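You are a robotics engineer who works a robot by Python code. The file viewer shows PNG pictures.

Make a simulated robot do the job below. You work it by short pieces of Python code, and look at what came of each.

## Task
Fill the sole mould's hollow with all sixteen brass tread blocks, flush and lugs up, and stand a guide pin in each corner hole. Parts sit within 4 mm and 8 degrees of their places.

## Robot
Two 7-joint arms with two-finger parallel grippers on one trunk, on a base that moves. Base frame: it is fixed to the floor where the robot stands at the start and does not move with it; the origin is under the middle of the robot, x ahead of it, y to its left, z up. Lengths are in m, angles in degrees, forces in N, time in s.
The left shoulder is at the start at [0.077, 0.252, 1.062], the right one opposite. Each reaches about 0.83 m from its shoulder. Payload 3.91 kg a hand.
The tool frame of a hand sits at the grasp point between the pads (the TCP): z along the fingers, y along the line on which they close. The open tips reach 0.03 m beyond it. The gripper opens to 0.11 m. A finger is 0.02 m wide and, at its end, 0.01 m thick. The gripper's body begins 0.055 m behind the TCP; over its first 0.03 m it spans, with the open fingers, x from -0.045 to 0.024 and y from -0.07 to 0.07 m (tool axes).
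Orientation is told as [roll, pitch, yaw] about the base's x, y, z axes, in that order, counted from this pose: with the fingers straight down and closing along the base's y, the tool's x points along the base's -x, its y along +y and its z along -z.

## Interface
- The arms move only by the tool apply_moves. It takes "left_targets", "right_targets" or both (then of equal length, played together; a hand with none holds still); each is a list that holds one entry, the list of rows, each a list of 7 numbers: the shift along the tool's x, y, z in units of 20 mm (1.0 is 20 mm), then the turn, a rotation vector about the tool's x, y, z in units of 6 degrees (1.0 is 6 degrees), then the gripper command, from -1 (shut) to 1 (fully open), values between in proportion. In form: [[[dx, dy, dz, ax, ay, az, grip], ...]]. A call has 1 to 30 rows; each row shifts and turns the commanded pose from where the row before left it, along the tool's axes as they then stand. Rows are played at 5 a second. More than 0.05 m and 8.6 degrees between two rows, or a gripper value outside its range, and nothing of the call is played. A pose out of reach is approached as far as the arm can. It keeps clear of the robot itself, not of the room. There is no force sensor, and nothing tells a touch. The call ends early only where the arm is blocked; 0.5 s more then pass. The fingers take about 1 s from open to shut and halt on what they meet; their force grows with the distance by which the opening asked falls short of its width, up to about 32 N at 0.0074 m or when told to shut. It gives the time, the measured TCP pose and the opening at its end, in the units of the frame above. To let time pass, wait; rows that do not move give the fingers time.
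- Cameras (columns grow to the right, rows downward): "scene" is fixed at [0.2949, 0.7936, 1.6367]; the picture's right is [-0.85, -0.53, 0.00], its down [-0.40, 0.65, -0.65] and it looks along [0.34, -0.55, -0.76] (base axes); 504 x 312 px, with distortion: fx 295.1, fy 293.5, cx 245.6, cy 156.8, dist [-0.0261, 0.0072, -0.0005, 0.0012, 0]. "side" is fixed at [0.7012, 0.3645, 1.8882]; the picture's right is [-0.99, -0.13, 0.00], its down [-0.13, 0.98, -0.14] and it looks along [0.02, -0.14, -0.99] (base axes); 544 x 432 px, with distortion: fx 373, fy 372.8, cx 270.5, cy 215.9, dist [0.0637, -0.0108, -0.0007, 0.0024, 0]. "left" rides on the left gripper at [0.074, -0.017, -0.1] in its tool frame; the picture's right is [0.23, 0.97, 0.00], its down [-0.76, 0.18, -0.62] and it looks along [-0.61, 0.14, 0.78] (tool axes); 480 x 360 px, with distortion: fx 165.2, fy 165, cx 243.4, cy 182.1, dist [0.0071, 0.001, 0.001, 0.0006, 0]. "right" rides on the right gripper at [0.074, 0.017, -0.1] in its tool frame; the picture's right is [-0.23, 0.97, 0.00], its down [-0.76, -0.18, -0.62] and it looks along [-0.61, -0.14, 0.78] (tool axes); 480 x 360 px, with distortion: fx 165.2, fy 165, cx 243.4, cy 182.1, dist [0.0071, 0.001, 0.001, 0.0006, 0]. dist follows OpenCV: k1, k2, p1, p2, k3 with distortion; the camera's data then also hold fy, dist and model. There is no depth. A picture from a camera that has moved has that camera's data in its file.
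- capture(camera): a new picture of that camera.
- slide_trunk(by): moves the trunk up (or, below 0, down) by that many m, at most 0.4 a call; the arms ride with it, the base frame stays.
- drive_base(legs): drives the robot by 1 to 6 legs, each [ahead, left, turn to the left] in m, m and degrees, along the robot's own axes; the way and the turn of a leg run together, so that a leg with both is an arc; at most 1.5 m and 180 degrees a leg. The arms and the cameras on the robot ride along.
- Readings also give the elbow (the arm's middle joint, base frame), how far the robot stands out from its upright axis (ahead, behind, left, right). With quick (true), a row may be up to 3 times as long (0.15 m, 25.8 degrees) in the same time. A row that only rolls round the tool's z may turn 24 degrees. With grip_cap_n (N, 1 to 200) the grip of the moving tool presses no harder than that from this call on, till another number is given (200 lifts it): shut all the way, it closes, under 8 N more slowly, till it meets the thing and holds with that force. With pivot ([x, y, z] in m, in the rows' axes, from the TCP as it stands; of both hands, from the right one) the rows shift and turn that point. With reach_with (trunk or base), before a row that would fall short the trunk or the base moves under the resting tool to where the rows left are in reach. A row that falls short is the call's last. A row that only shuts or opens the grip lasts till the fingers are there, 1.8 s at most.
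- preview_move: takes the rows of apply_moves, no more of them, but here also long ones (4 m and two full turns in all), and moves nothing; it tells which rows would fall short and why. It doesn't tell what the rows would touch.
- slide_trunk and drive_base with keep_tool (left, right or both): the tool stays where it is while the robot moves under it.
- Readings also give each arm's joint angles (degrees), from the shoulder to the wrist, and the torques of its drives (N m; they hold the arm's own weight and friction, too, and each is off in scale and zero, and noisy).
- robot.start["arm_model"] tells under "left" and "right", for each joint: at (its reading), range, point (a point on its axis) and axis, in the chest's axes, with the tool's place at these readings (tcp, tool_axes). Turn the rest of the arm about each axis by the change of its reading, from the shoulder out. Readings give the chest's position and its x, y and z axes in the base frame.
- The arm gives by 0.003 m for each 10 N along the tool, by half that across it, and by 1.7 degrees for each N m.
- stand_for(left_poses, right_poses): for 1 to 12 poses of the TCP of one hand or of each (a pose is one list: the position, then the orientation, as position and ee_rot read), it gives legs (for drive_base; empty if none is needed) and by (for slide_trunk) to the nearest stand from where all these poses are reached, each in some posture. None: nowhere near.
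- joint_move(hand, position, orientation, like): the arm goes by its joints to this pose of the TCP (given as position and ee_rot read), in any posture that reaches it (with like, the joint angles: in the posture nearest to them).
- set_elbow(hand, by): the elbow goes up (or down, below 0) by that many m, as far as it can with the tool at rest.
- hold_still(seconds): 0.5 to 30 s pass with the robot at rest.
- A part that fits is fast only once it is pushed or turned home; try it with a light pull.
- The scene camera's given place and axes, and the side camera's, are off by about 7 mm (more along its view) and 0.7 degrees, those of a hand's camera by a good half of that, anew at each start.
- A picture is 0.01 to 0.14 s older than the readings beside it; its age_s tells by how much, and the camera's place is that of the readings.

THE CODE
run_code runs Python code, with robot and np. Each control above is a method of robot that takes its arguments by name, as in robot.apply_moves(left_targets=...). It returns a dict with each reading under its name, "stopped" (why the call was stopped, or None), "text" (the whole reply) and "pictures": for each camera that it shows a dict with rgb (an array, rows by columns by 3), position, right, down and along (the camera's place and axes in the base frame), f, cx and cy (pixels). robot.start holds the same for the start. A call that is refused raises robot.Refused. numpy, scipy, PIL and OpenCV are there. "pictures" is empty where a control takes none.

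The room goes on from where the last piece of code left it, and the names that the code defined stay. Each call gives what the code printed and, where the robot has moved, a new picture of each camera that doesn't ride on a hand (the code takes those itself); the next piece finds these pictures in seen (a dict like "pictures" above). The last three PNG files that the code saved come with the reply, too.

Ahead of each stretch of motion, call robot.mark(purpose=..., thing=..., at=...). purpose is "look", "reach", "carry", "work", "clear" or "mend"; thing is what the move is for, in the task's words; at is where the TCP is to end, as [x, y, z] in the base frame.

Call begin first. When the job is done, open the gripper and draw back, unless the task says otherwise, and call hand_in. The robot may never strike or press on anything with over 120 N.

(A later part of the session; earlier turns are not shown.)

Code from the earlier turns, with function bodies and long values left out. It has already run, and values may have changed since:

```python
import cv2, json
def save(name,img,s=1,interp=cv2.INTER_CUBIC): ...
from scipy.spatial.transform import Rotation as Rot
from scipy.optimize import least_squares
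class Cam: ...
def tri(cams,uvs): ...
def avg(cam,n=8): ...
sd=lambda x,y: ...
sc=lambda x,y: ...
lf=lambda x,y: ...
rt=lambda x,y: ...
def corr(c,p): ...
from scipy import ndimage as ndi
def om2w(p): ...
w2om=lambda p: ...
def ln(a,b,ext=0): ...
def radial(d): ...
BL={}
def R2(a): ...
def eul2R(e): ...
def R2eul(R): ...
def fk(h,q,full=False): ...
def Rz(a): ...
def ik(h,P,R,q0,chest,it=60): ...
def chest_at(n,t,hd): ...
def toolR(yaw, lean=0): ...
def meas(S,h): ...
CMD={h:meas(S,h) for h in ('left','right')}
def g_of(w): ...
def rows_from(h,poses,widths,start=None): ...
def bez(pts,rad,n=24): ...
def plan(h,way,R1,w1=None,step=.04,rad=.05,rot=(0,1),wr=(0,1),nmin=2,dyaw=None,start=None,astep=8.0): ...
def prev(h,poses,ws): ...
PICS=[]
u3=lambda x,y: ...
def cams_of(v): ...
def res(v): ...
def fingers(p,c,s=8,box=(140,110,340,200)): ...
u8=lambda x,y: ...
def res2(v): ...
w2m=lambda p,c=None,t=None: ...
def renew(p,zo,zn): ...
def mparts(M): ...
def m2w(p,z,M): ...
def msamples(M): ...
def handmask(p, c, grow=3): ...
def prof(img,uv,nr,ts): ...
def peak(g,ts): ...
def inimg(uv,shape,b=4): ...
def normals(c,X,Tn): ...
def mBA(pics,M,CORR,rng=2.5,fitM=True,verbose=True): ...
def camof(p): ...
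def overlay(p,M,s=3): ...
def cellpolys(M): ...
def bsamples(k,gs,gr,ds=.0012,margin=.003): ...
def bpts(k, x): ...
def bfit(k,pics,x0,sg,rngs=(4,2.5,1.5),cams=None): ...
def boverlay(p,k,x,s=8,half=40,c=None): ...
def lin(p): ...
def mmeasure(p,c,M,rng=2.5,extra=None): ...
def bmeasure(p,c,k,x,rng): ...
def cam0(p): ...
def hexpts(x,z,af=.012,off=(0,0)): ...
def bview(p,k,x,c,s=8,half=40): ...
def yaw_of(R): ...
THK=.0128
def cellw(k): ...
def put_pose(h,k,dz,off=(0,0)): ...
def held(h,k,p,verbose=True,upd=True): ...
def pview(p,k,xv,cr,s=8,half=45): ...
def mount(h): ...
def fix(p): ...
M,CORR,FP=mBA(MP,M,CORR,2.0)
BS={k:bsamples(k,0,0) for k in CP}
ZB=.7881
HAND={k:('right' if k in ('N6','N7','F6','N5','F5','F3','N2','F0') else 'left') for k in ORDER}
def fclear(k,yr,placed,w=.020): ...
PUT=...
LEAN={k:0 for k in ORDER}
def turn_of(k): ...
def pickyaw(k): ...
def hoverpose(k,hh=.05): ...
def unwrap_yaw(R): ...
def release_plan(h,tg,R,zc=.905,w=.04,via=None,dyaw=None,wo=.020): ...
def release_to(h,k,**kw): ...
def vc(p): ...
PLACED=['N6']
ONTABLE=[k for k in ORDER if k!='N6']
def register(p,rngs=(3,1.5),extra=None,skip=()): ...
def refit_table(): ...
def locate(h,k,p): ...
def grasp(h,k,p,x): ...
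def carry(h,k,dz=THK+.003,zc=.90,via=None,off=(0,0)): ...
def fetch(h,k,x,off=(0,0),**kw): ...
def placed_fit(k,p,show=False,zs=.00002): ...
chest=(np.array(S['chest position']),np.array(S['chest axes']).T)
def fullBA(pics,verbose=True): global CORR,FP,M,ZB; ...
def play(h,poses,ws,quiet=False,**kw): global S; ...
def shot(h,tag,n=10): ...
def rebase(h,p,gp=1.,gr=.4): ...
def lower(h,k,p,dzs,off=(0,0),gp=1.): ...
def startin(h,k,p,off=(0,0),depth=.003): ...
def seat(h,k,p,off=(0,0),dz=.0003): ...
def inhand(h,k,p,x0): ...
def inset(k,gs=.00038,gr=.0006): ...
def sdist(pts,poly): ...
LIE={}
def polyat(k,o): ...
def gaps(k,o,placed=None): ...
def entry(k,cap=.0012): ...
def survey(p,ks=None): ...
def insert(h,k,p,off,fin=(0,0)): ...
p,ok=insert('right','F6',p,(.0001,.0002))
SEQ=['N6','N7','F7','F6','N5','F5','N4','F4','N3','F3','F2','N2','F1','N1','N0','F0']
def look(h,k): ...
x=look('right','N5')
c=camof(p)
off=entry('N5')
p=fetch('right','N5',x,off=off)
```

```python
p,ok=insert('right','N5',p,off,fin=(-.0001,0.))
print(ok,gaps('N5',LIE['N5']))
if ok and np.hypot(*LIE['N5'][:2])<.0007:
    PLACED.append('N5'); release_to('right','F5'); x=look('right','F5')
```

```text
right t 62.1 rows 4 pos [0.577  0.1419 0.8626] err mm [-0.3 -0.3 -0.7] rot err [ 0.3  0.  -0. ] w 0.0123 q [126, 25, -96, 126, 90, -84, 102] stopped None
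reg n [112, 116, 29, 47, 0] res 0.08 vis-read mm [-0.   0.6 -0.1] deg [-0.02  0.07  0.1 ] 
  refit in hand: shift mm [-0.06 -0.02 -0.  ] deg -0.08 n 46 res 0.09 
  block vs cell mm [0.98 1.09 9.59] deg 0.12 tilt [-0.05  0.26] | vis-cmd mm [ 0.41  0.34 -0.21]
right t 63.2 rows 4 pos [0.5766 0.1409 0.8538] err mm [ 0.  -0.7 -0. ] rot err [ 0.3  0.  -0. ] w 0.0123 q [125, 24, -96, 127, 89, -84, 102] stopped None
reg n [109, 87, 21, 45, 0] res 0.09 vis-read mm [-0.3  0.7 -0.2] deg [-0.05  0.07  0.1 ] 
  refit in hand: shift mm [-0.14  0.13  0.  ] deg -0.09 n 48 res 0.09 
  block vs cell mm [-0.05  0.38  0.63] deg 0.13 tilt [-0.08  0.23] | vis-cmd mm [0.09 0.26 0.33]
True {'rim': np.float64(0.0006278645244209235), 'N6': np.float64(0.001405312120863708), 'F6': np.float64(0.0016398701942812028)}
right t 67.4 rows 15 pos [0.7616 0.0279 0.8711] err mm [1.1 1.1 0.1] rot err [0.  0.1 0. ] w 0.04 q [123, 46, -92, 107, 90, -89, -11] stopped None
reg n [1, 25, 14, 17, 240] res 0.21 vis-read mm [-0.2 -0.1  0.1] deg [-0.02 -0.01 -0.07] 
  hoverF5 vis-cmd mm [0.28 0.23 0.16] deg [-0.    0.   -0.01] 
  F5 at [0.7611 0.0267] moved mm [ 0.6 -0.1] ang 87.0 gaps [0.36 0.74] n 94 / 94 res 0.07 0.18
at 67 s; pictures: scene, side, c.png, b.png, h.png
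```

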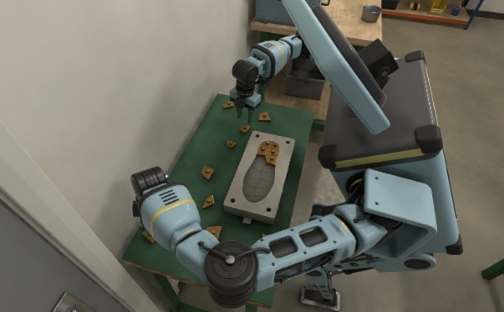

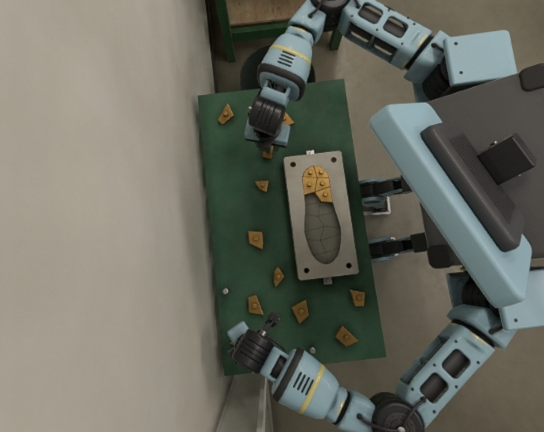

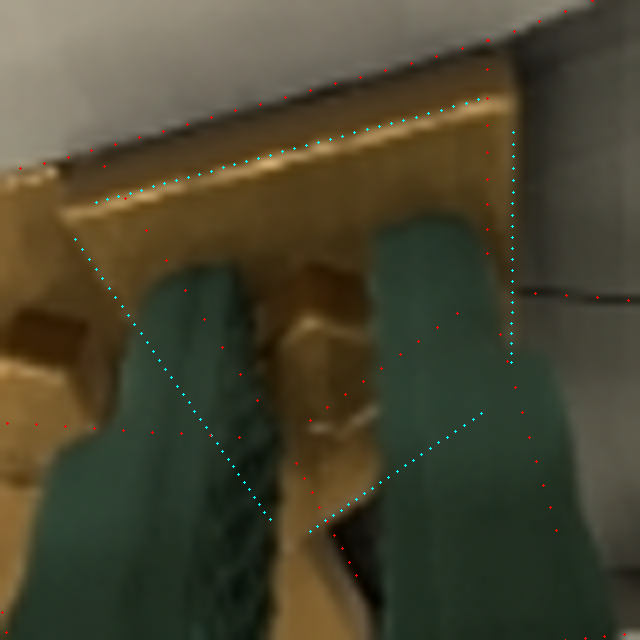

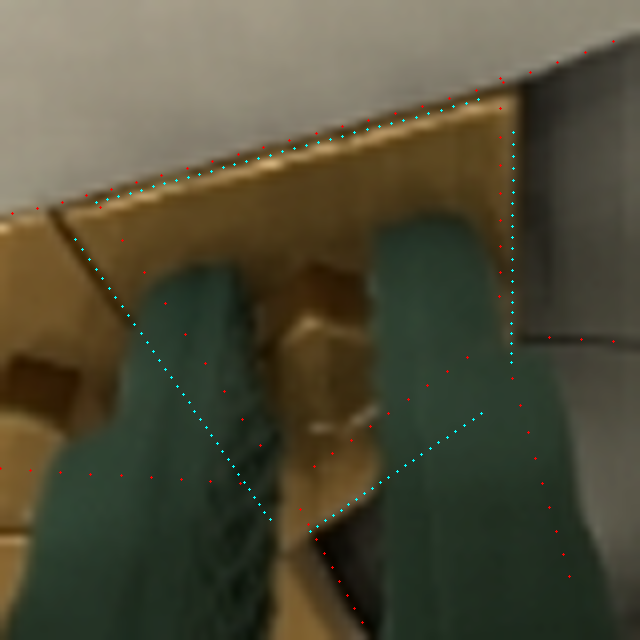

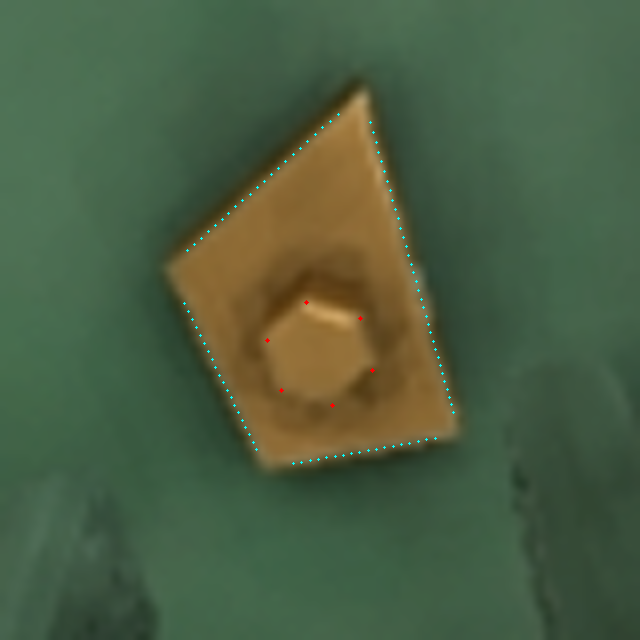

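```python
def cycle(h,k,x,fin=(0,0),**kw):
    off=entry(k); p=fetch(h,k,x,off=off,**kw); Hp,HR=BL[k]['H']
    if not(abs(Hp[1])<.0009 and abs(Hp[0])<.006): print('CHECK in-hand'); return p,False
    p,ok=insert(h,k,p,off,fin)
    if ok: print('gaps',{a:round(float(b)*1000,2) for a,b in gaps(k,LIE[k]).items()})
    return p,ok
p,ok=cycle('right','F5',x); print(ok)
```

```text
entry F5 [-0.4  1. ] {'rim': 0.74, 'N6': 2.17, 'F6': 2.15, 'N5': 0.86}
right t 69.0 rows 5 pos [0.7601 0.0273 0.8246] err mm [-1.   0.6  1.6] rot err [0.  0.2 0.1] w 0.0125 q [120, 46, -95, 106, 87, -84, -11] stopped None
reg n [0, 0, 9, 11, 37] res 0.11 vis-read mm [ 0.1 -0.6 -0.9] deg [-0.05 -0.    0.  ] 
  F5 in hand mm [-0.15 -0.25 32.59] yaw rel -0.35 tilt [-0.13 -0.07] gaps [0.32 0.72] n 34 res 0.04 0.16 w 0.0125
gripF5 vis-cmd mm [-0.23 -0.23  0.57] deg [-0.07  0.13  0.08]
right t 72.5 rows 16 pos [0.6139 0.1599 0.8704] err mm [0.5 1.1 0.7] rot err [-0.   0.  -0.1] w 0.0124 q [126, 24, -94, 118, 92, -86, 95] stopped None
reg n [113, 83, 38, 48, 54] res 0.09 vis-read mm [-0.7 -0.3 -0.1] deg [0.03 0.07 0.04] 
  refit in hand: shift mm [0.26 0.75 0.  ] deg 0.03 n 31 res 0.05 
  block vs cell mm [-0.63  1.91 15.52] deg -0.1 tilt [-0.14  0.06] | vis-cmd mm [-0.15  0.88 -0.28]
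aboveF5 vis-cmd mm [-0.15  0.88 -0.28] deg [ 0.06  0.14 -0.1 ]
right t 73.6 rows 4 pos [0.6141 0.1597 0.8641] err mm [0.7 0.9 0.4] rot err [-0.1  0.1 -0.1] w 0.0124 q [126, 24, -95, 118, 91, -85, 95] stopped None
reg n [111, 78, 33, 47, 53] res 0.08 vis-read mm [-0.7 -0.4  0. ] deg [-0.01  0.08  0.06] 
  refit in hand: shift mm [0.18 0.65 0.  ] deg 0.05 n 32 res 0.05 
  block vs cell mm [-0.1   0.88  9.57] deg -0.1 tilt [-0.17  0.02] | vis-cmd mm [ 0.4  -0.13 -0.23]
right t 74.6 rows 4 pos [0.6142 0.158  0.8552] err mm [0.4 0.2 1. ] rot err [-0.   0.  -0.1] w 0.0124 q [125, 24, -95, 119, 90, -85, 95] stopped None
reg n [104, 75, 31, 45, 54] res 0.09 vis-read mm [-0.1  0.2 -0.4] deg [0.04 0.04 0.01] 
  refit in hand: shift mm [0.14 0.61 0.  ] deg 0.09 n 31 res 0.06 
  block vs cell mm [ 0.12 -0.14  1.14] deg -0.1 tilt [-0.08  0.07] | vis-cmd mm [ 0.16 -0.18  0.84]
gaps {'rim': 0.48, 'N6': 1.02, 'F6': 0.92, 'N5': 0.47}
True
at 75 s; pictures: scene, side, r.png, c.png, b.png
```

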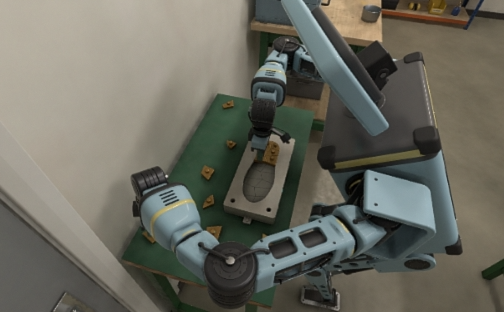

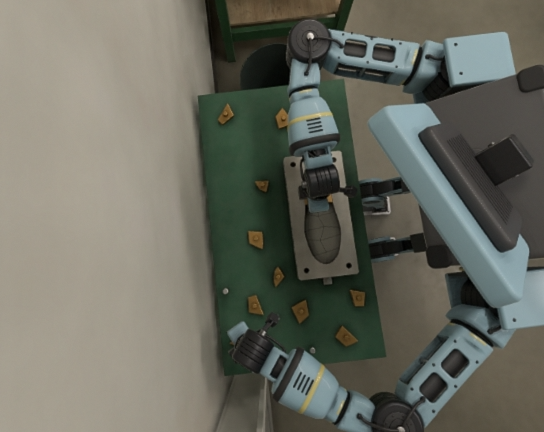

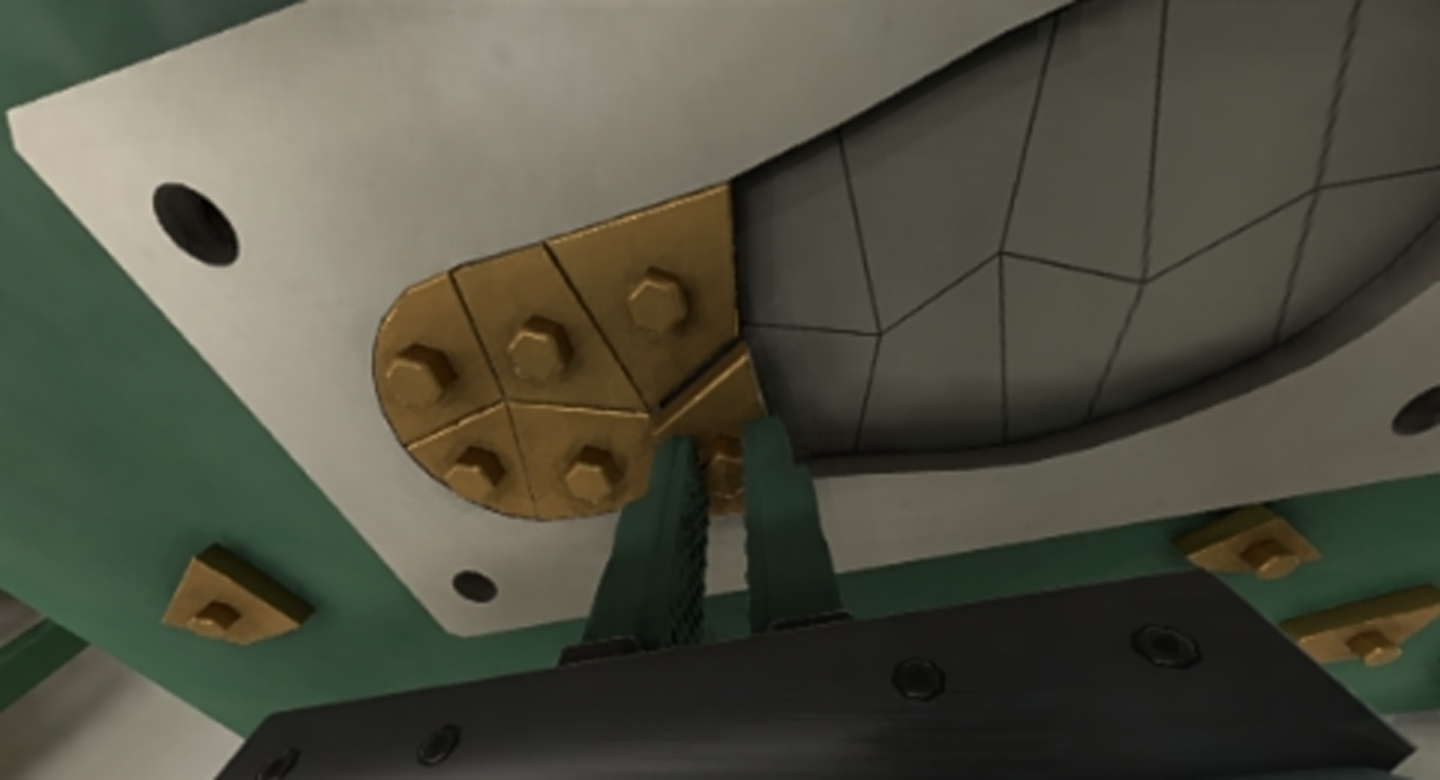

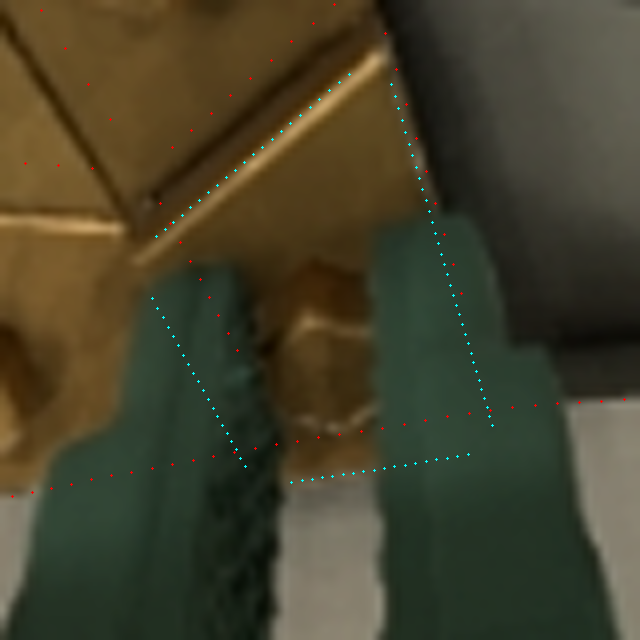

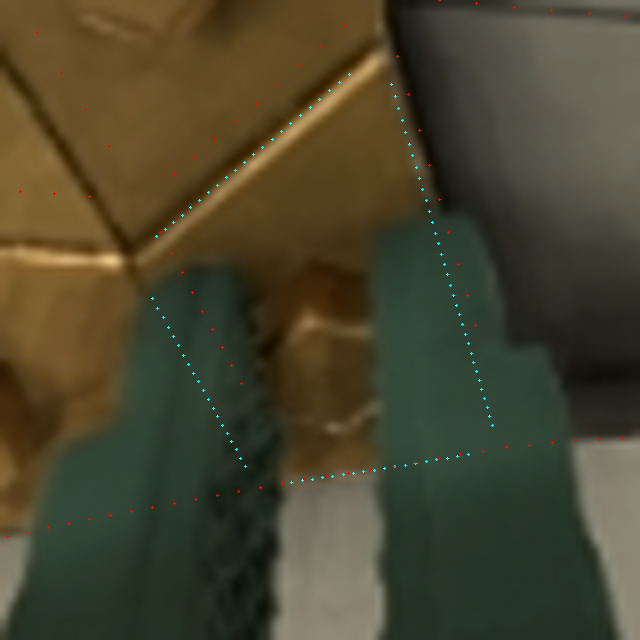

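```python
PLACED.append('F5'); release_to('right','F3'); x=look('right','F3')
def seat(h,k,p,off=(0,0),dz=0.):
    lower(h,k,p,[.007,.004,.0015,dz],off=off,gp=.6)
    p=shot(h,'down'+k); err,ea,xv,cr=held(h,k,p); BL[k]['pred']=(err,ea); save('b.png',pview(p,k,xv,cr,half=40)); return p,err,ea
x=look('left','N4'); off=entry('N4'); p=fetch('left','N4',x,off=off)
```

```text
right t 78.4 rows 12 pos [ 0.7278 -0.0822  0.8726] err mm [-0.5 -1.2  1.6] rot err [ 0.1 -0.   0.1] w 0.0403 q [123, 66, -92, 120, 90, -89, 1] stopped None
reg n [7, 10, 16, 15, 203] res 0.14 vis-read mm [-0.1 -0.3 -0.8] deg [-0.03 -0.04  0.07] 
  hoverF3 vis-cmd mm [-1.11 -1.    0.44] deg [ 0.03 -0.15  0.12] 
  F3 at [ 0.7285 -0.081 ] moved mm [0.2 0. ] ang 128.1 gaps [0.47 0.84] n 125 / 130 res 0.09 0.21
reg n [0, 0, 0, 0, 169] res 0.18 vis-read mm [-0.2 -0.5 -0.3] deg [-0.05  0.03 -0.02] 
  hoverN4 vis-cmd mm [-0.69  0.71  0.74] deg [-0.28 -0.16 -0.11] 
  N4 at [0.756  0.5866] moved mm [0.  0.2] ang -17.4 gaps [0.34 0.53] n 101 / 103 res 0.08 0.25
entry N4 [0.4 1. ] {'rim': 1.32, 'N5': 1.31, 'F5': 1.77}
left t 80.0 rows 5 pos [0.7529 0.5826 0.8242] err mm [ 1.5  0.2 -0.2] rot err [-0.  -0.1  0.1] w 0.0124 q [122, 42, -100, 78, -99, 75, -115] stopped None
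reg n [0, 0, 0, 0, 54] res 0.29 vis-read mm [-0.8 -0.4 -0.4] deg [-0.02  0.07 -0.02] 
  N4 in hand mm [ 1.08 -0.17 33.37] yaw rel 0.43 tilt [8.79 8.05] gaps [0.33 0.51] n 41 res 0.1 0.22 w 0.0124
gripN4 vis-cmd mm [ 0.25 -0.39 -0.58] deg [-0.02 -0.03  0.03]
left t 84.2 rows 19 pos [0.5665 0.175  0.8709] err mm [0.6 0.9 0.9] rot err [ 0.1 -0.2  0.1] w 0.0124 q [128, 3, -97, 113, -89, 94, -11] stopped None
reg n [3, 26, 0, 47, 71] res 0.12 vis-read mm [ 0.1 -0.6 -0.9] deg [-0.06  0.03 -0.03] 
  refit in hand: shift mm [-0.1  -0.47  0.02] deg -0.0 n 19 res 0.1 
  block vs cell mm [ 1.21  0.74 14.81] deg 0.07 tilt [0.2  0.04] | vis-cmd mm [ 0.7  -0.29 -1.  ]
aboveN4 vis-cmd mm [ 0.7  -0.29 -1.  ] deg [ 0.04 -0.2   0.07]
at 84 s; pictures: scene, side, h.png, a.png, r.png
```

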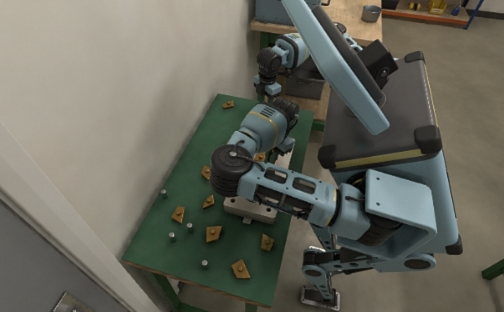

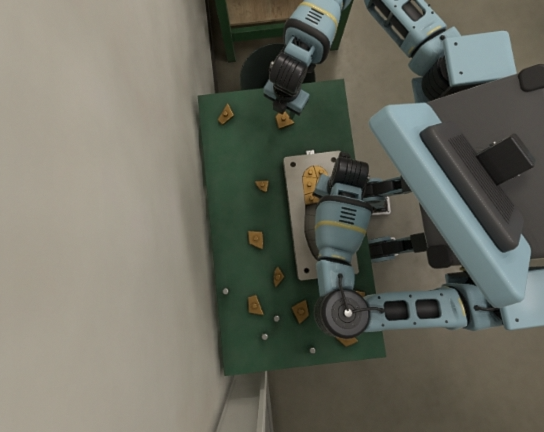

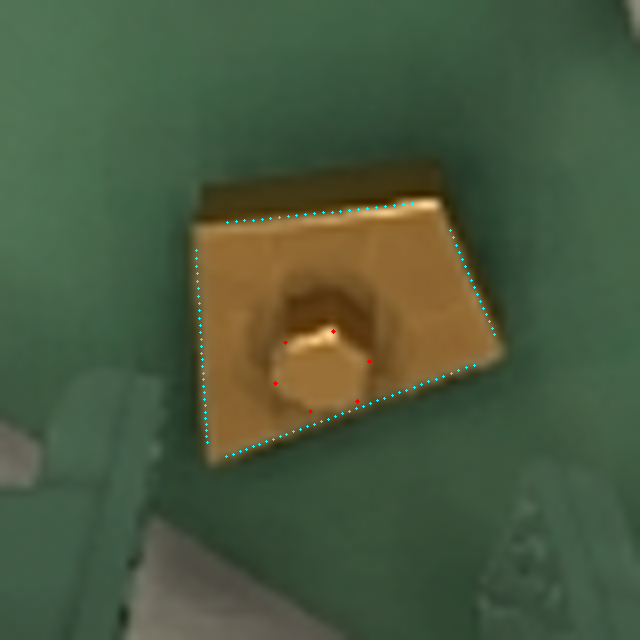

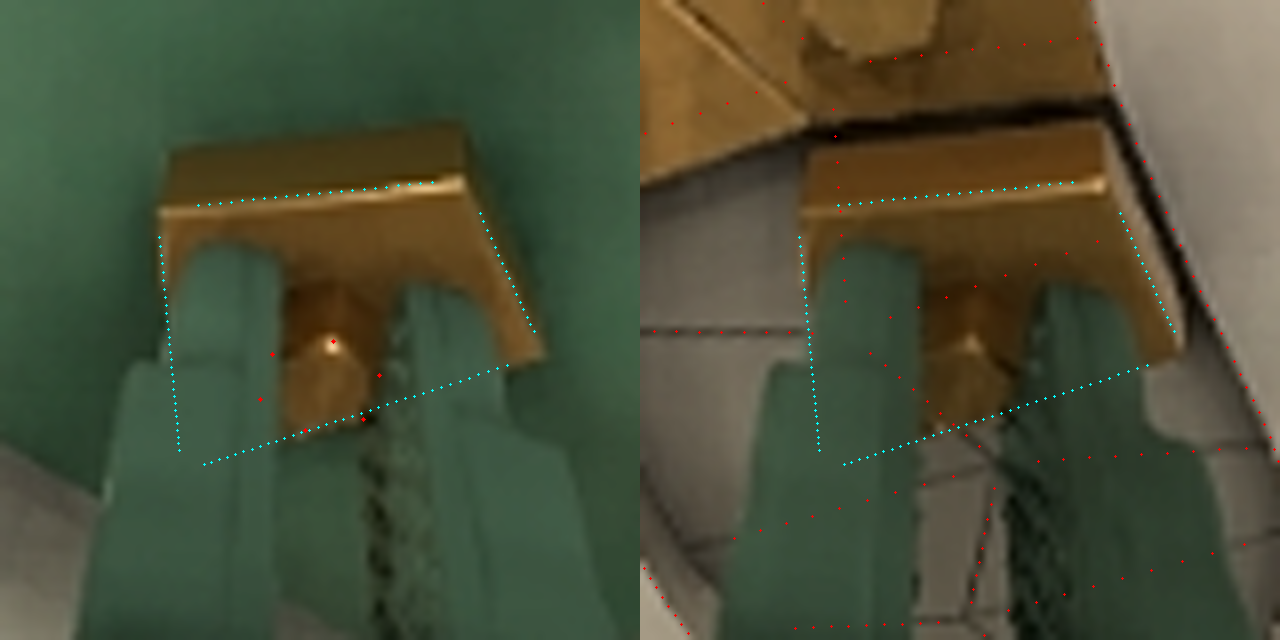

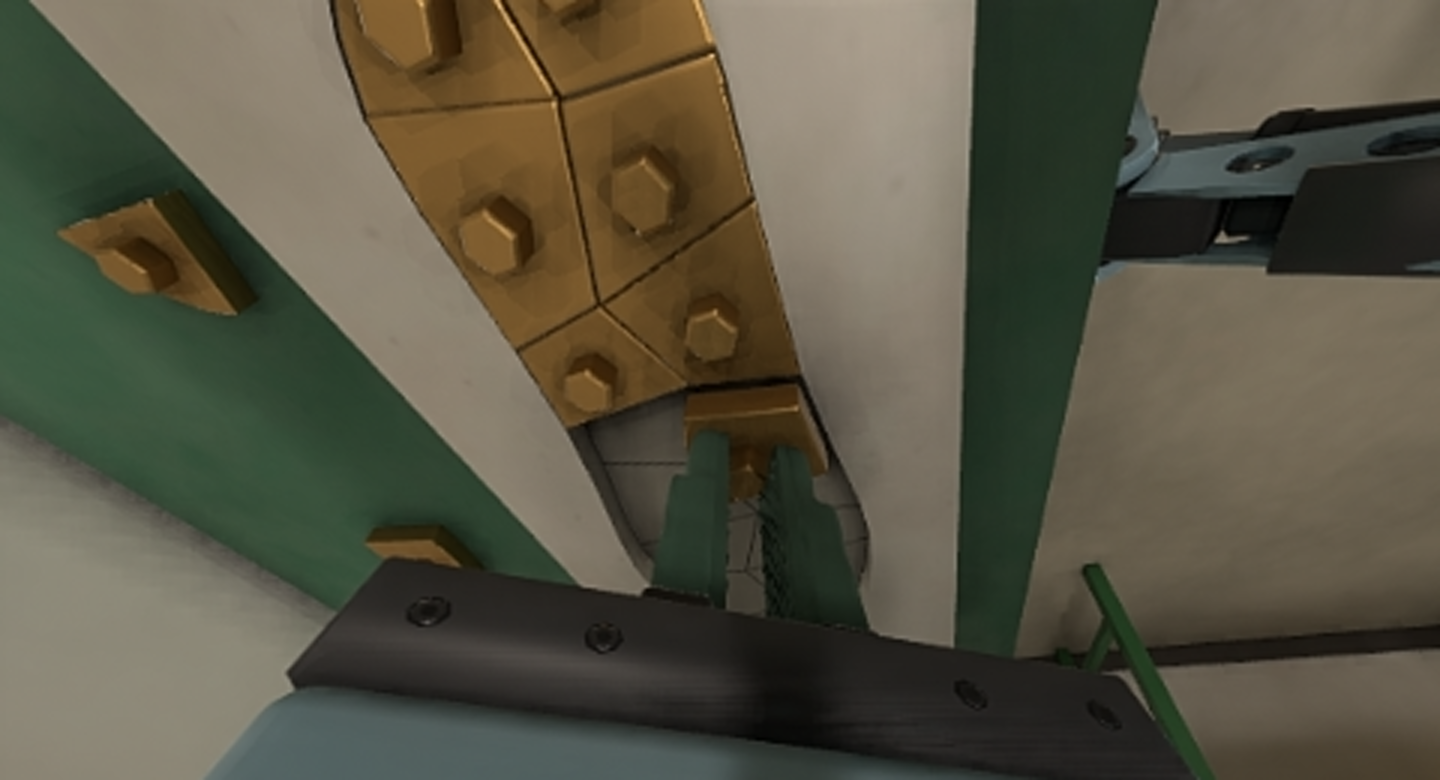

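```python
ADJ=[(f'F{i+1}',f'N{i+1}') for i in range(6)]+[('F0','N0'),('F7','N7')]+[(f'F{j}',f'F{j+1}') for j in range(7)]+[(f'N{j}',f'N{j+1}') for j in range(7)]
def gmeasure(p,c,rng):
    X,Tn,K=msamples(M); pl=p.setdefault('pl',list(PLACED)); idx=[];sh=[]
    for s,(a,b) in enumerate(ADJ):
        if a in pl and b in pl:
            o=(np.array(LIE[a][:2])+np.array(LIE[b][:2]))/2*.7; idx+=list(range(9*s,9*s+9)); sh+=[np.r_[o,M[3]-M[4]-.0006]]*9
    if not idx: return np.zeros((0,3)),np.zeros((0,2)),np.zeros((0,2))
    X=X[idx]+np.array(sh); uv,nr=normals(c,X,Tn[idx]); gray=lin(p)[...,0]; bad=handmask(p,c).astype(np.uint8)
    if 'extra' in p: bad|=p['extra'].astype(np.uint8)
    an=np.linspace(0,6.28,12)
    for k in pl:
        w=cellw(k); lg=np.vstack([np.c_[w[0]+.0095*np.cos(an),w[1]+.0095*np.sin(an),np.full(12,w[2]+h)] for h in (0,.012)])
        if ((lg-c.pos)@c.R[2]).min()>.02: cv2.fillConvexPoly(bad,cv2.convexHull(np.clip(c.proj(lg),-2000,2000).round().astype(np.int32)),1)
    ok=inimg(uv,gray.shape)&(((X-c.pos)@c.R[2])>.03); iu=np.clip(uv.round().astype(int),0,[gray.shape[1]-1,gray.shape[0]-1]); ok&=bad[iu[:,1],iu[:,0]]==0
    v=X-c.pos; nw=np.c_[-Tn[idx][:,1],Tn[idx][:,0]]; ok&=np.abs((v[:,:2]*nw).sum(1)/v[:,2])<.45
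    i=np.nonzero(ok)[0]
    if len(i)==0: return np.zeros((0,3)),np.zeros((0,2)),np.zeros((0,2))
    ts=np.arange(-rng-2,rng+2.01,.25); pr=np.log(np.maximum(prof(gray,uv[i],nr[i],ts),3)); g=ndi.gaussian_filter1d(pr,3,axis=1,order=2)[:,8:-8]*16
    t,sv,inn=peak(g,ts[8:-8]); good=inn&(sv>.15); i=i[good]
    return X[i],uv[i]+nr[i]*t[good,None],nr[i]
def register(p,rngs=(3,1.5),extra=None,skip=()):
    b=cam0(p); d=np.zeros(6); X=msamples(M)[0]; ks=np.array([.2,.3,.3,.4,1.5,.6])
    tb=p.setdefault('tb',[k for k in ONTABLE if k not in skip])
    for rng in rngs:
        c=corr(b,d); idx,uv,nr,K=mmeasure(p,c,M,rng,extra); XX=[X[idx]];UV=[uv];NRR=[nr];KK=[K]
        a,u,n=gmeasure(p,c,min(rng,2)); XX.append(a);UV.append(u);NRR.append(n);KK.append(np.full(len(a),5))
        for k in tb:
            x=BL[k]['x'].copy(); x[3]=ZB; x[4:6]=.0005,.0007
            if np.linalg.norm(np.r_[x[:2],ZB]-b.pos)>.33: continue
            i,u,n=bmeasure(p,c,k,x,rng)
            if len(i)>25: XX.append(bpts(k,x)[0][i]);UV.append(u);NRR.append(n);KK.append(np.full(len(i),4))
        XX=np.vstack(XX);UV=np.vstack(UV);NRR=np.vstack(NRR);KK=np.concatenate(KK); w=ks[KK]
        def rs(v):
            e=((corr(b,v).proj(XX)-UV)*NRR).sum(1)/w; return np.r_[np.sign(e)*np.sqrt(4*np.log1p(e*e/4)),2*v/np.array([.0006]*3+[.002]*3)]
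        d=least_squares(rs,d,x_scale=.001).x
    e=((corr(b,d).proj(XX)-UV)*NRR).sum(1); p['d']=d; c=corr(b,d); P,R=p['tcp']
    Rd=c.R.T@b.R; p['tcpv']=(c.pos+Rd@(P-b.pos),Rd@R)
    return c,f"reg n {[int((KK==q).sum()) for q in range(6)]} res {np.median(np.abs(e)) if len(e) else -1:.2f} gapres {np.median(np.abs(e[KK==5])) if (KK==5).any() else -1:.2f} vis-read mm {((p['tcpv'][0]-P)*1000).round(1)} deg {np.degrees(Rot.from_matrix(Rd).as_rotvec()).round(2)}"
err,ea,xv,cr=held('left','N4',p)
p,ok=insert('left','N4',p,off,fin=(-.0002,0.)); print(ok,gaps('N4',LIE.get('N4',(0,0,0))))
```

```text
reg n [3, 26, 0, 47, 72, 48] res 0.11 gapres 0.16 vis-read mm [ 0.2 -0.9 -0.9] deg [-0.04  0.02  0.01] 
  refit in hand: shift mm [-0.1  -0.47  0.02] deg -0.0 n 19 res 0.1 
  block vs cell mm [ 1.27  0.45 14.8 ] deg 0.1 tilt [0.21 0.05] | vis-cmd mm [ 0.76 -0.58 -1.01]
left t 85.3 rows 4 pos [0.5651 0.1749 0.8642] err mm [-0.8  0.8  0.2] rot err [ 0.1 -0.2  0.1] w 0.0124 q [128, 3, -97, 113, -90, 93, -11] stopped None
reg n [4, 25, 0, 45, 71, 47] res 0.11 gapres 0.23 vis-read mm [ 0.7 -0.9 -0.8] deg [-0.04 -0.01 -0.02] 
  refit in hand: shift mm [ 0.57  1.43 -0.13] deg -0.09 n 35 res 0.1 
  block vs cell mm [0.08 1.06 8.98] deg 0.08 tilt [0.25 0.07] | vis-cmd mm [-0.46  0.02 -0.84]
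left t 86.4 rows 4 pos [0.5665 0.1744 0.8543] err mm [1.2 1.3 0.1] rot err [ 0.1 -0.2  0.1] w 0.0124 q [127, 3, -98, 113, -91, 93, -11] stopped None
reg n [8, 23, 0, 40, 69, 48] res 0.13 gapres 0.20 vis-read mm [ 0.4 -0.8 -0.4] deg [-0.01 -0.02  0.03] 
  refit in hand: shift mm [-0.26 -0.23  0.06] deg 0.09 n 27 res 0.1 
  block vs cell mm [0.4  0.67 0.12] deg 0.12 tilt [0.2  0.14] | vis-cmd mm [0.49 0.59 0.1 ]
True {'rim': np.float64(0.0012050112522376361), 'N5': np.float64(0.001011126016645944), 'F5': np.float64(0.0014921763641816707)}
at 86 s; pictures: scene, side, c.png, b.png
```

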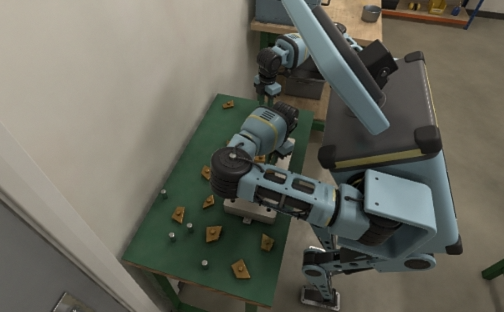

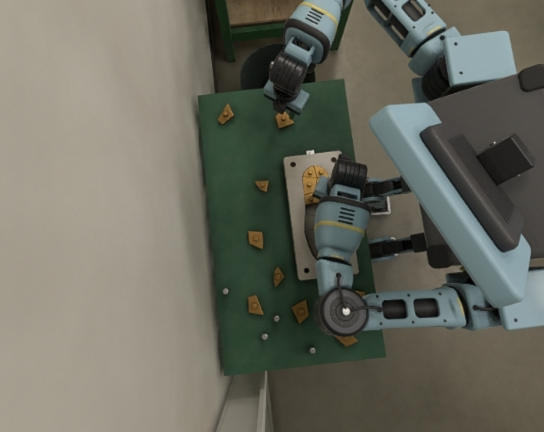

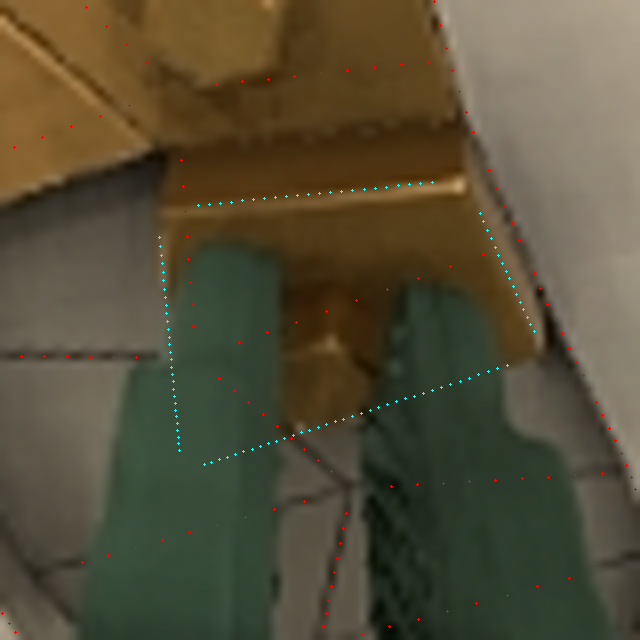

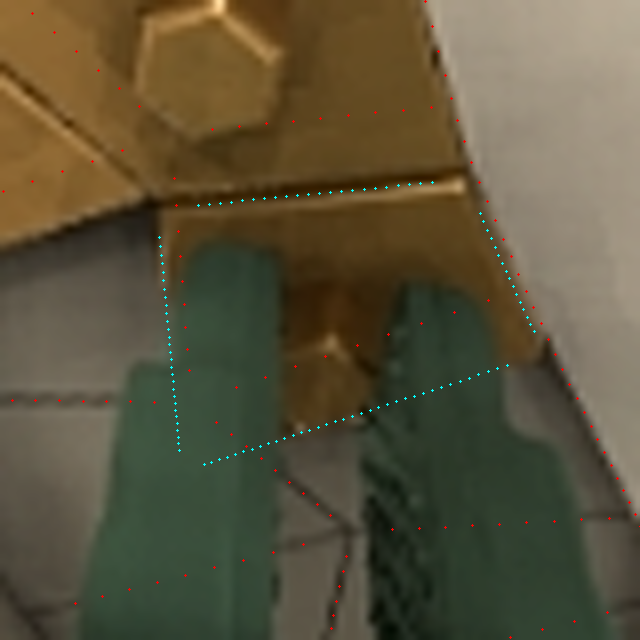

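```python
def snug(h,k,p,fin=(0,0)):
    lower(h,k,p,[.0002,0.],off=fin,gp=.9)
    p=shot(h,'fix'+k); err,ea,xv,cr=held(h,k,p); LIE[k]=(err[0],err[1],ea); save('b.png',pview(p,k,xv,cr,half=40))
    print('gaps',{a:round(float(b)*1000,2) for a,b in gaps(k,LIE[k]).items()}); return p
p=snug('left','N4',p,(-.0002,.0001))
for ln_ in (0,-10,-15):
    LEAN['F4']=ln_; tg,R=hoverpose('F4'); a,b,c_,d=release_plan('left',tg,R)
    ex=[(tg+R[:,2]*z,R) for z in (.025,.047)]
    print(ln_,len(a+c_),prev('left',a+c_+ex,b+d+[.03]*2))
    print(ik('left',tg+R[:,2]*.047,R,[116,67,-96,140,-101,86,-64],chest))
```

```text
left t 86.9 rows 2 pos [0.566  0.1742 0.8542] err mm [ 0.7  1.  -0. ] rot err [-0.   0.3 -0. ] w 0.0124 q [127, 3, -98, 113, -91, 93, -11] stopped None
reg n [8, 21, 0, 40, 68, 48] res 0.16 gapres 0.19 vis-read mm [-0.1 -0.7 -0. ] deg [-0.01 -0.04  0.1 ] 
  refit in hand: shift mm [-0.33 -0.21  0.07] deg 0.14 n 26 res 0.1 
  block vs cell mm [-0.22  0.3  -0.06] deg 0.12 tilt [-0.21 -0.04] | vis-cmd mm [ 0.11  0.22 -0.05]
gaps {'rim': 0.49, 'N5': 0.7, 'F5': 1.63}
0 13 left hand would fall short: row 10, 11, 12 (row 10: joint 4 at its end (1 is at the shoulder); short by 0.031 m and 3.0 degrees; the last pose is in reach with the trunk moved by 0.1 m; with reach_with the robot looks for a place from which the rows are in reach)
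(array([ 113.61197132,   67.22008695,  -94.56998061,  144.        , -102.33315421,   86.48519673,  -64.28594744]), np.float64(0.03942279910485247), np.float64(0.0))
-10 14 every row is in reach
(array([111.13491064,  69.46589531, -91.03230322, 142.65828136, -91.71293229,  83.37408573, -73.93392147]), np.float64(6.206335383118183e-17), np.float64(1.341718636885986))
-15 14 every row is in reach
(array([110.13298942,  70.08447572, -90.1284355 , 139.27015411, -86.57048684,  82.49616966, -78.56954837]), np.float64(6.938893903907228e-17), np.float64(4.729845885730214))
at 87 s; pictures: scene, side, b.png
```

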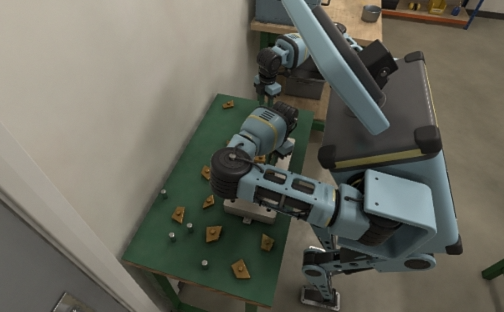

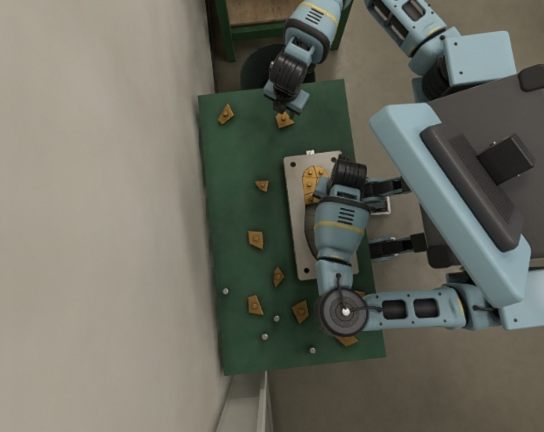

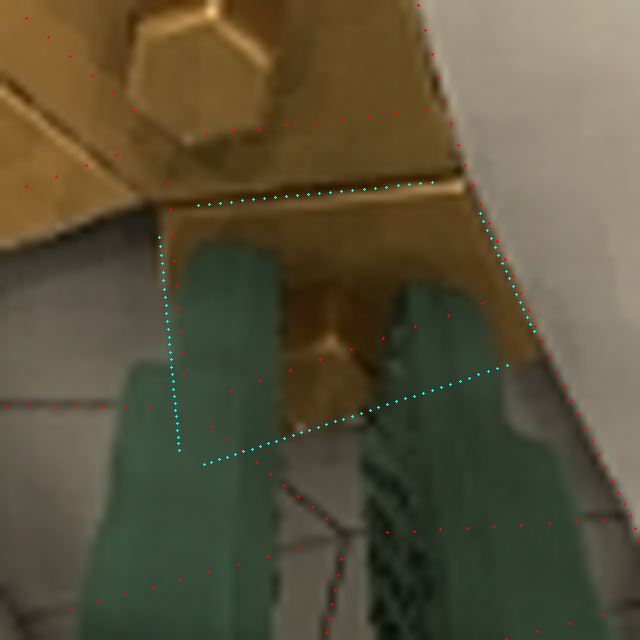

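```python
PLACED.append('N4'); LEAN['F4']=-14
release_to('left','F4'); x=look('left','F4'); save('l.png',PICS[-1]['rgb'][:260],3)
```

```text
left t 90.6 rows 13 pos [0.4547 0.4351 0.8682] err mm [ 0.7  0.2 -0.4] rot err [-0.1  0.3 -0.1] w 0.0393 q [116, 71, -86, 139, -78, 88, -79] stopped None
reg n [51, 62, 20, 34, 171, 0] res 0.13 gapres -1.00 vis-read mm [-0.2  0.7 -0.3] deg [-0.05  0.02 -0.03] 
  hoverF4 vis-cmd mm [ 0.25  1.3  -0.42] deg [-0.15  0.33 -0.13] 
  F4 at [0.4416 0.4204] moved mm [0.4 0.1] ang 108.3 gaps [0.47 0.67] n 104 / 105 res 0.1 0.24
at 91 s; pictures: scene, side, h.png, l.png
```

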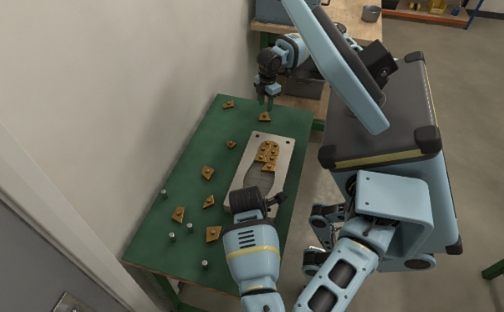

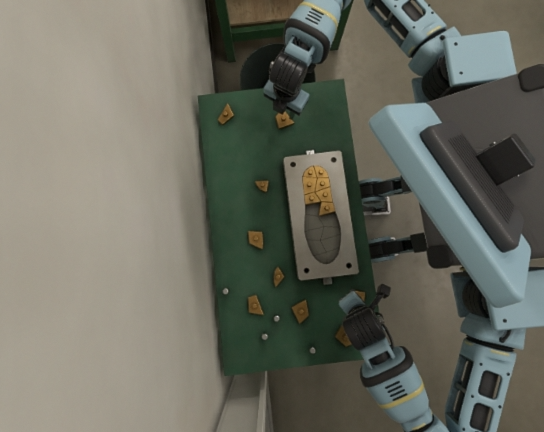

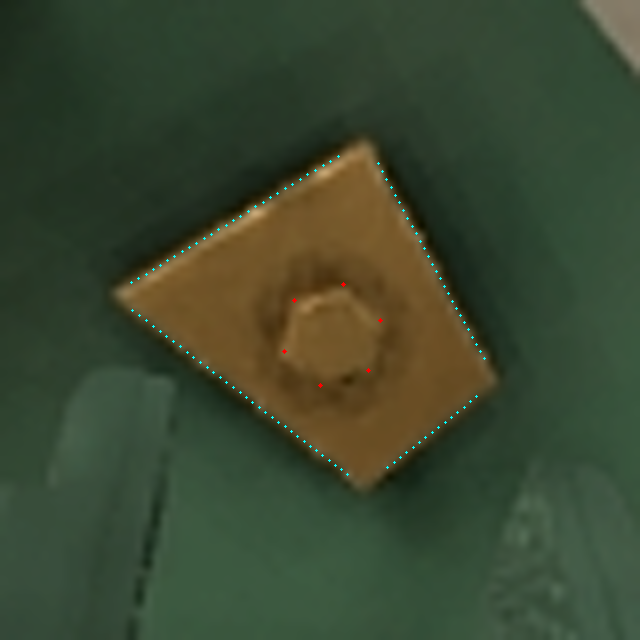

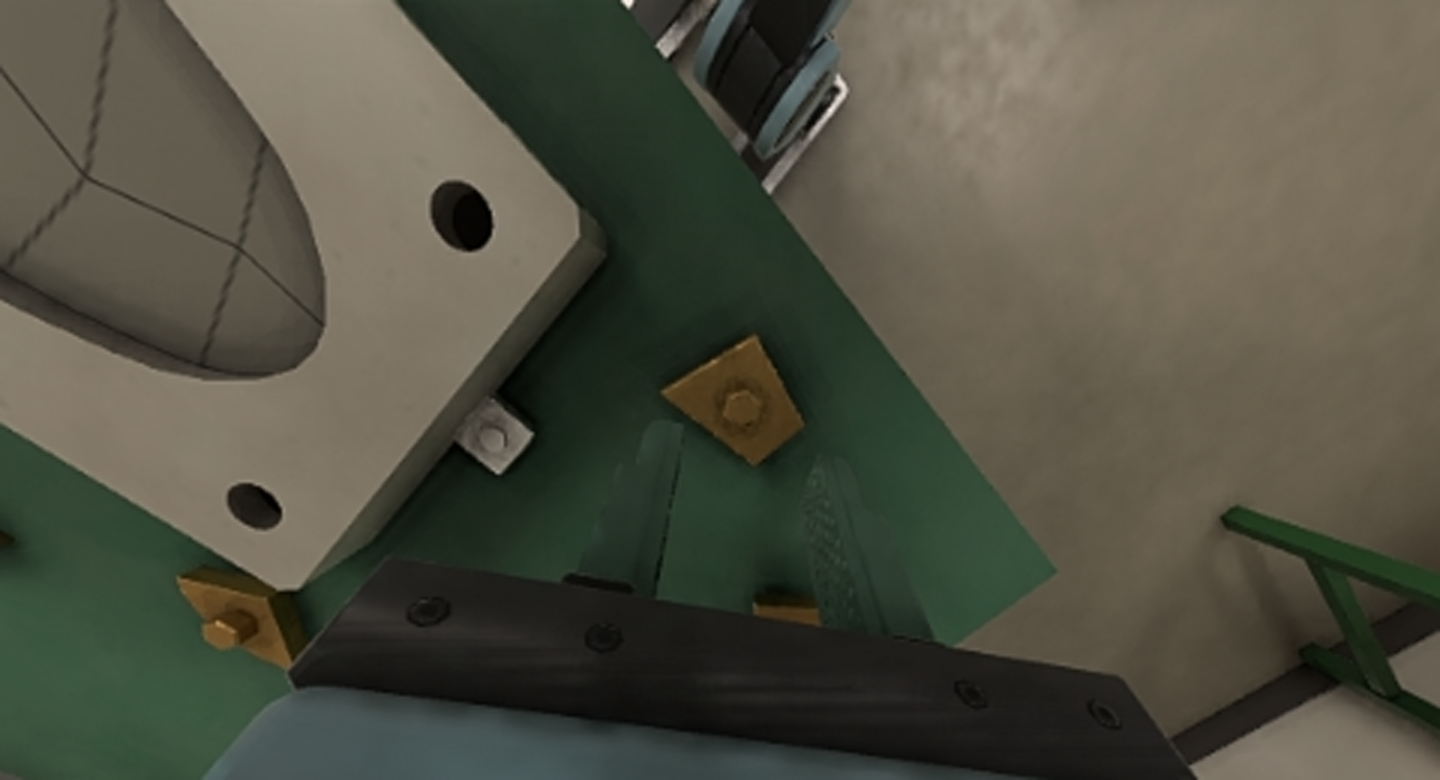

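```python
def precheck(h,k):
    R=toolR(np.degrees(M[2])+PUT[k],LEAN[k]); tg=cellw(k)-R[:,2]*.033
    po,ws=plan(h,[np.r_[CMD[h][0][:2],.90],np.r_[tg[:2],.905],tg],R,.04,dyaw=turn_of(k),rot=(.08,.9)); t=prev(h,po,ws); print(len(po),t); return 'every row' in t
if precheck('left','F4'):
    off=entry('F4'); p=fetch('left','F4',x,off=off)
```

```text
17 every row is in reach
entry F4 [-0.2  0.2] {'rim': 0.76, 'N5': 0.87, 'F5': 1.14, 'N4': 0.76}
left t 92.2 rows 5 pos [0.4457 0.4253 0.8248] err mm [-0.8 -0.5  0.3] rot err [ 0.1 -0.1  0.3] w 0.0124 q [112, 70, -92, 140, -87, 82, -77] stopped None
reg n [26, 44, 25, 27, 72, 0] res 0.15 gapres -1.00 vis-read mm [ 0.7 -0.3 -0.6] deg [-0.03  0.04 -0.  ] 
  F4 in hand mm [-1.16 -0.17 34.24] yaw rel -0.02 tilt [ -9.07 -10.29] gaps [0.47 0.67] n 35 res 0.06 0.19 w 0.0124
gripF4 vis-cmd mm [ 0.84 -0.91 -0.03] deg [ 0.09 -0.11  0.16]
left t 96.5 rows 20 pos [0.6101 0.1831 0.8705] err mm [-0.6  1.3 -0.2] rot err [-0.4  0.1 -0.1] w 0.0124 q [124, 4, -92, 97, -81, 99, -147] stopped None
reg n [77, 82, 16, 48, 199, 29] res 0.11 gapres 0.10 vis-read mm [ 0.4 -1.4 -0.2] deg [-0.06 -0.01  0.15] 
  refit in hand: shift mm [-0.29 -0.16 -0.07] deg 0.06 n 27 res 0.12 
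  block vs cell mm [-0.14 -0.4  15.97] deg 0.03 tilt [-0.09 -0.36] | vis-cmd mm [ 0.11 -0.38  0.19]
aboveF4 vis-cmd mm [ 0.11 -0.38  0.19] deg [-0.36  0.09  0.03]
at 96 s; pictures: scene, side, a.png, r.png
```

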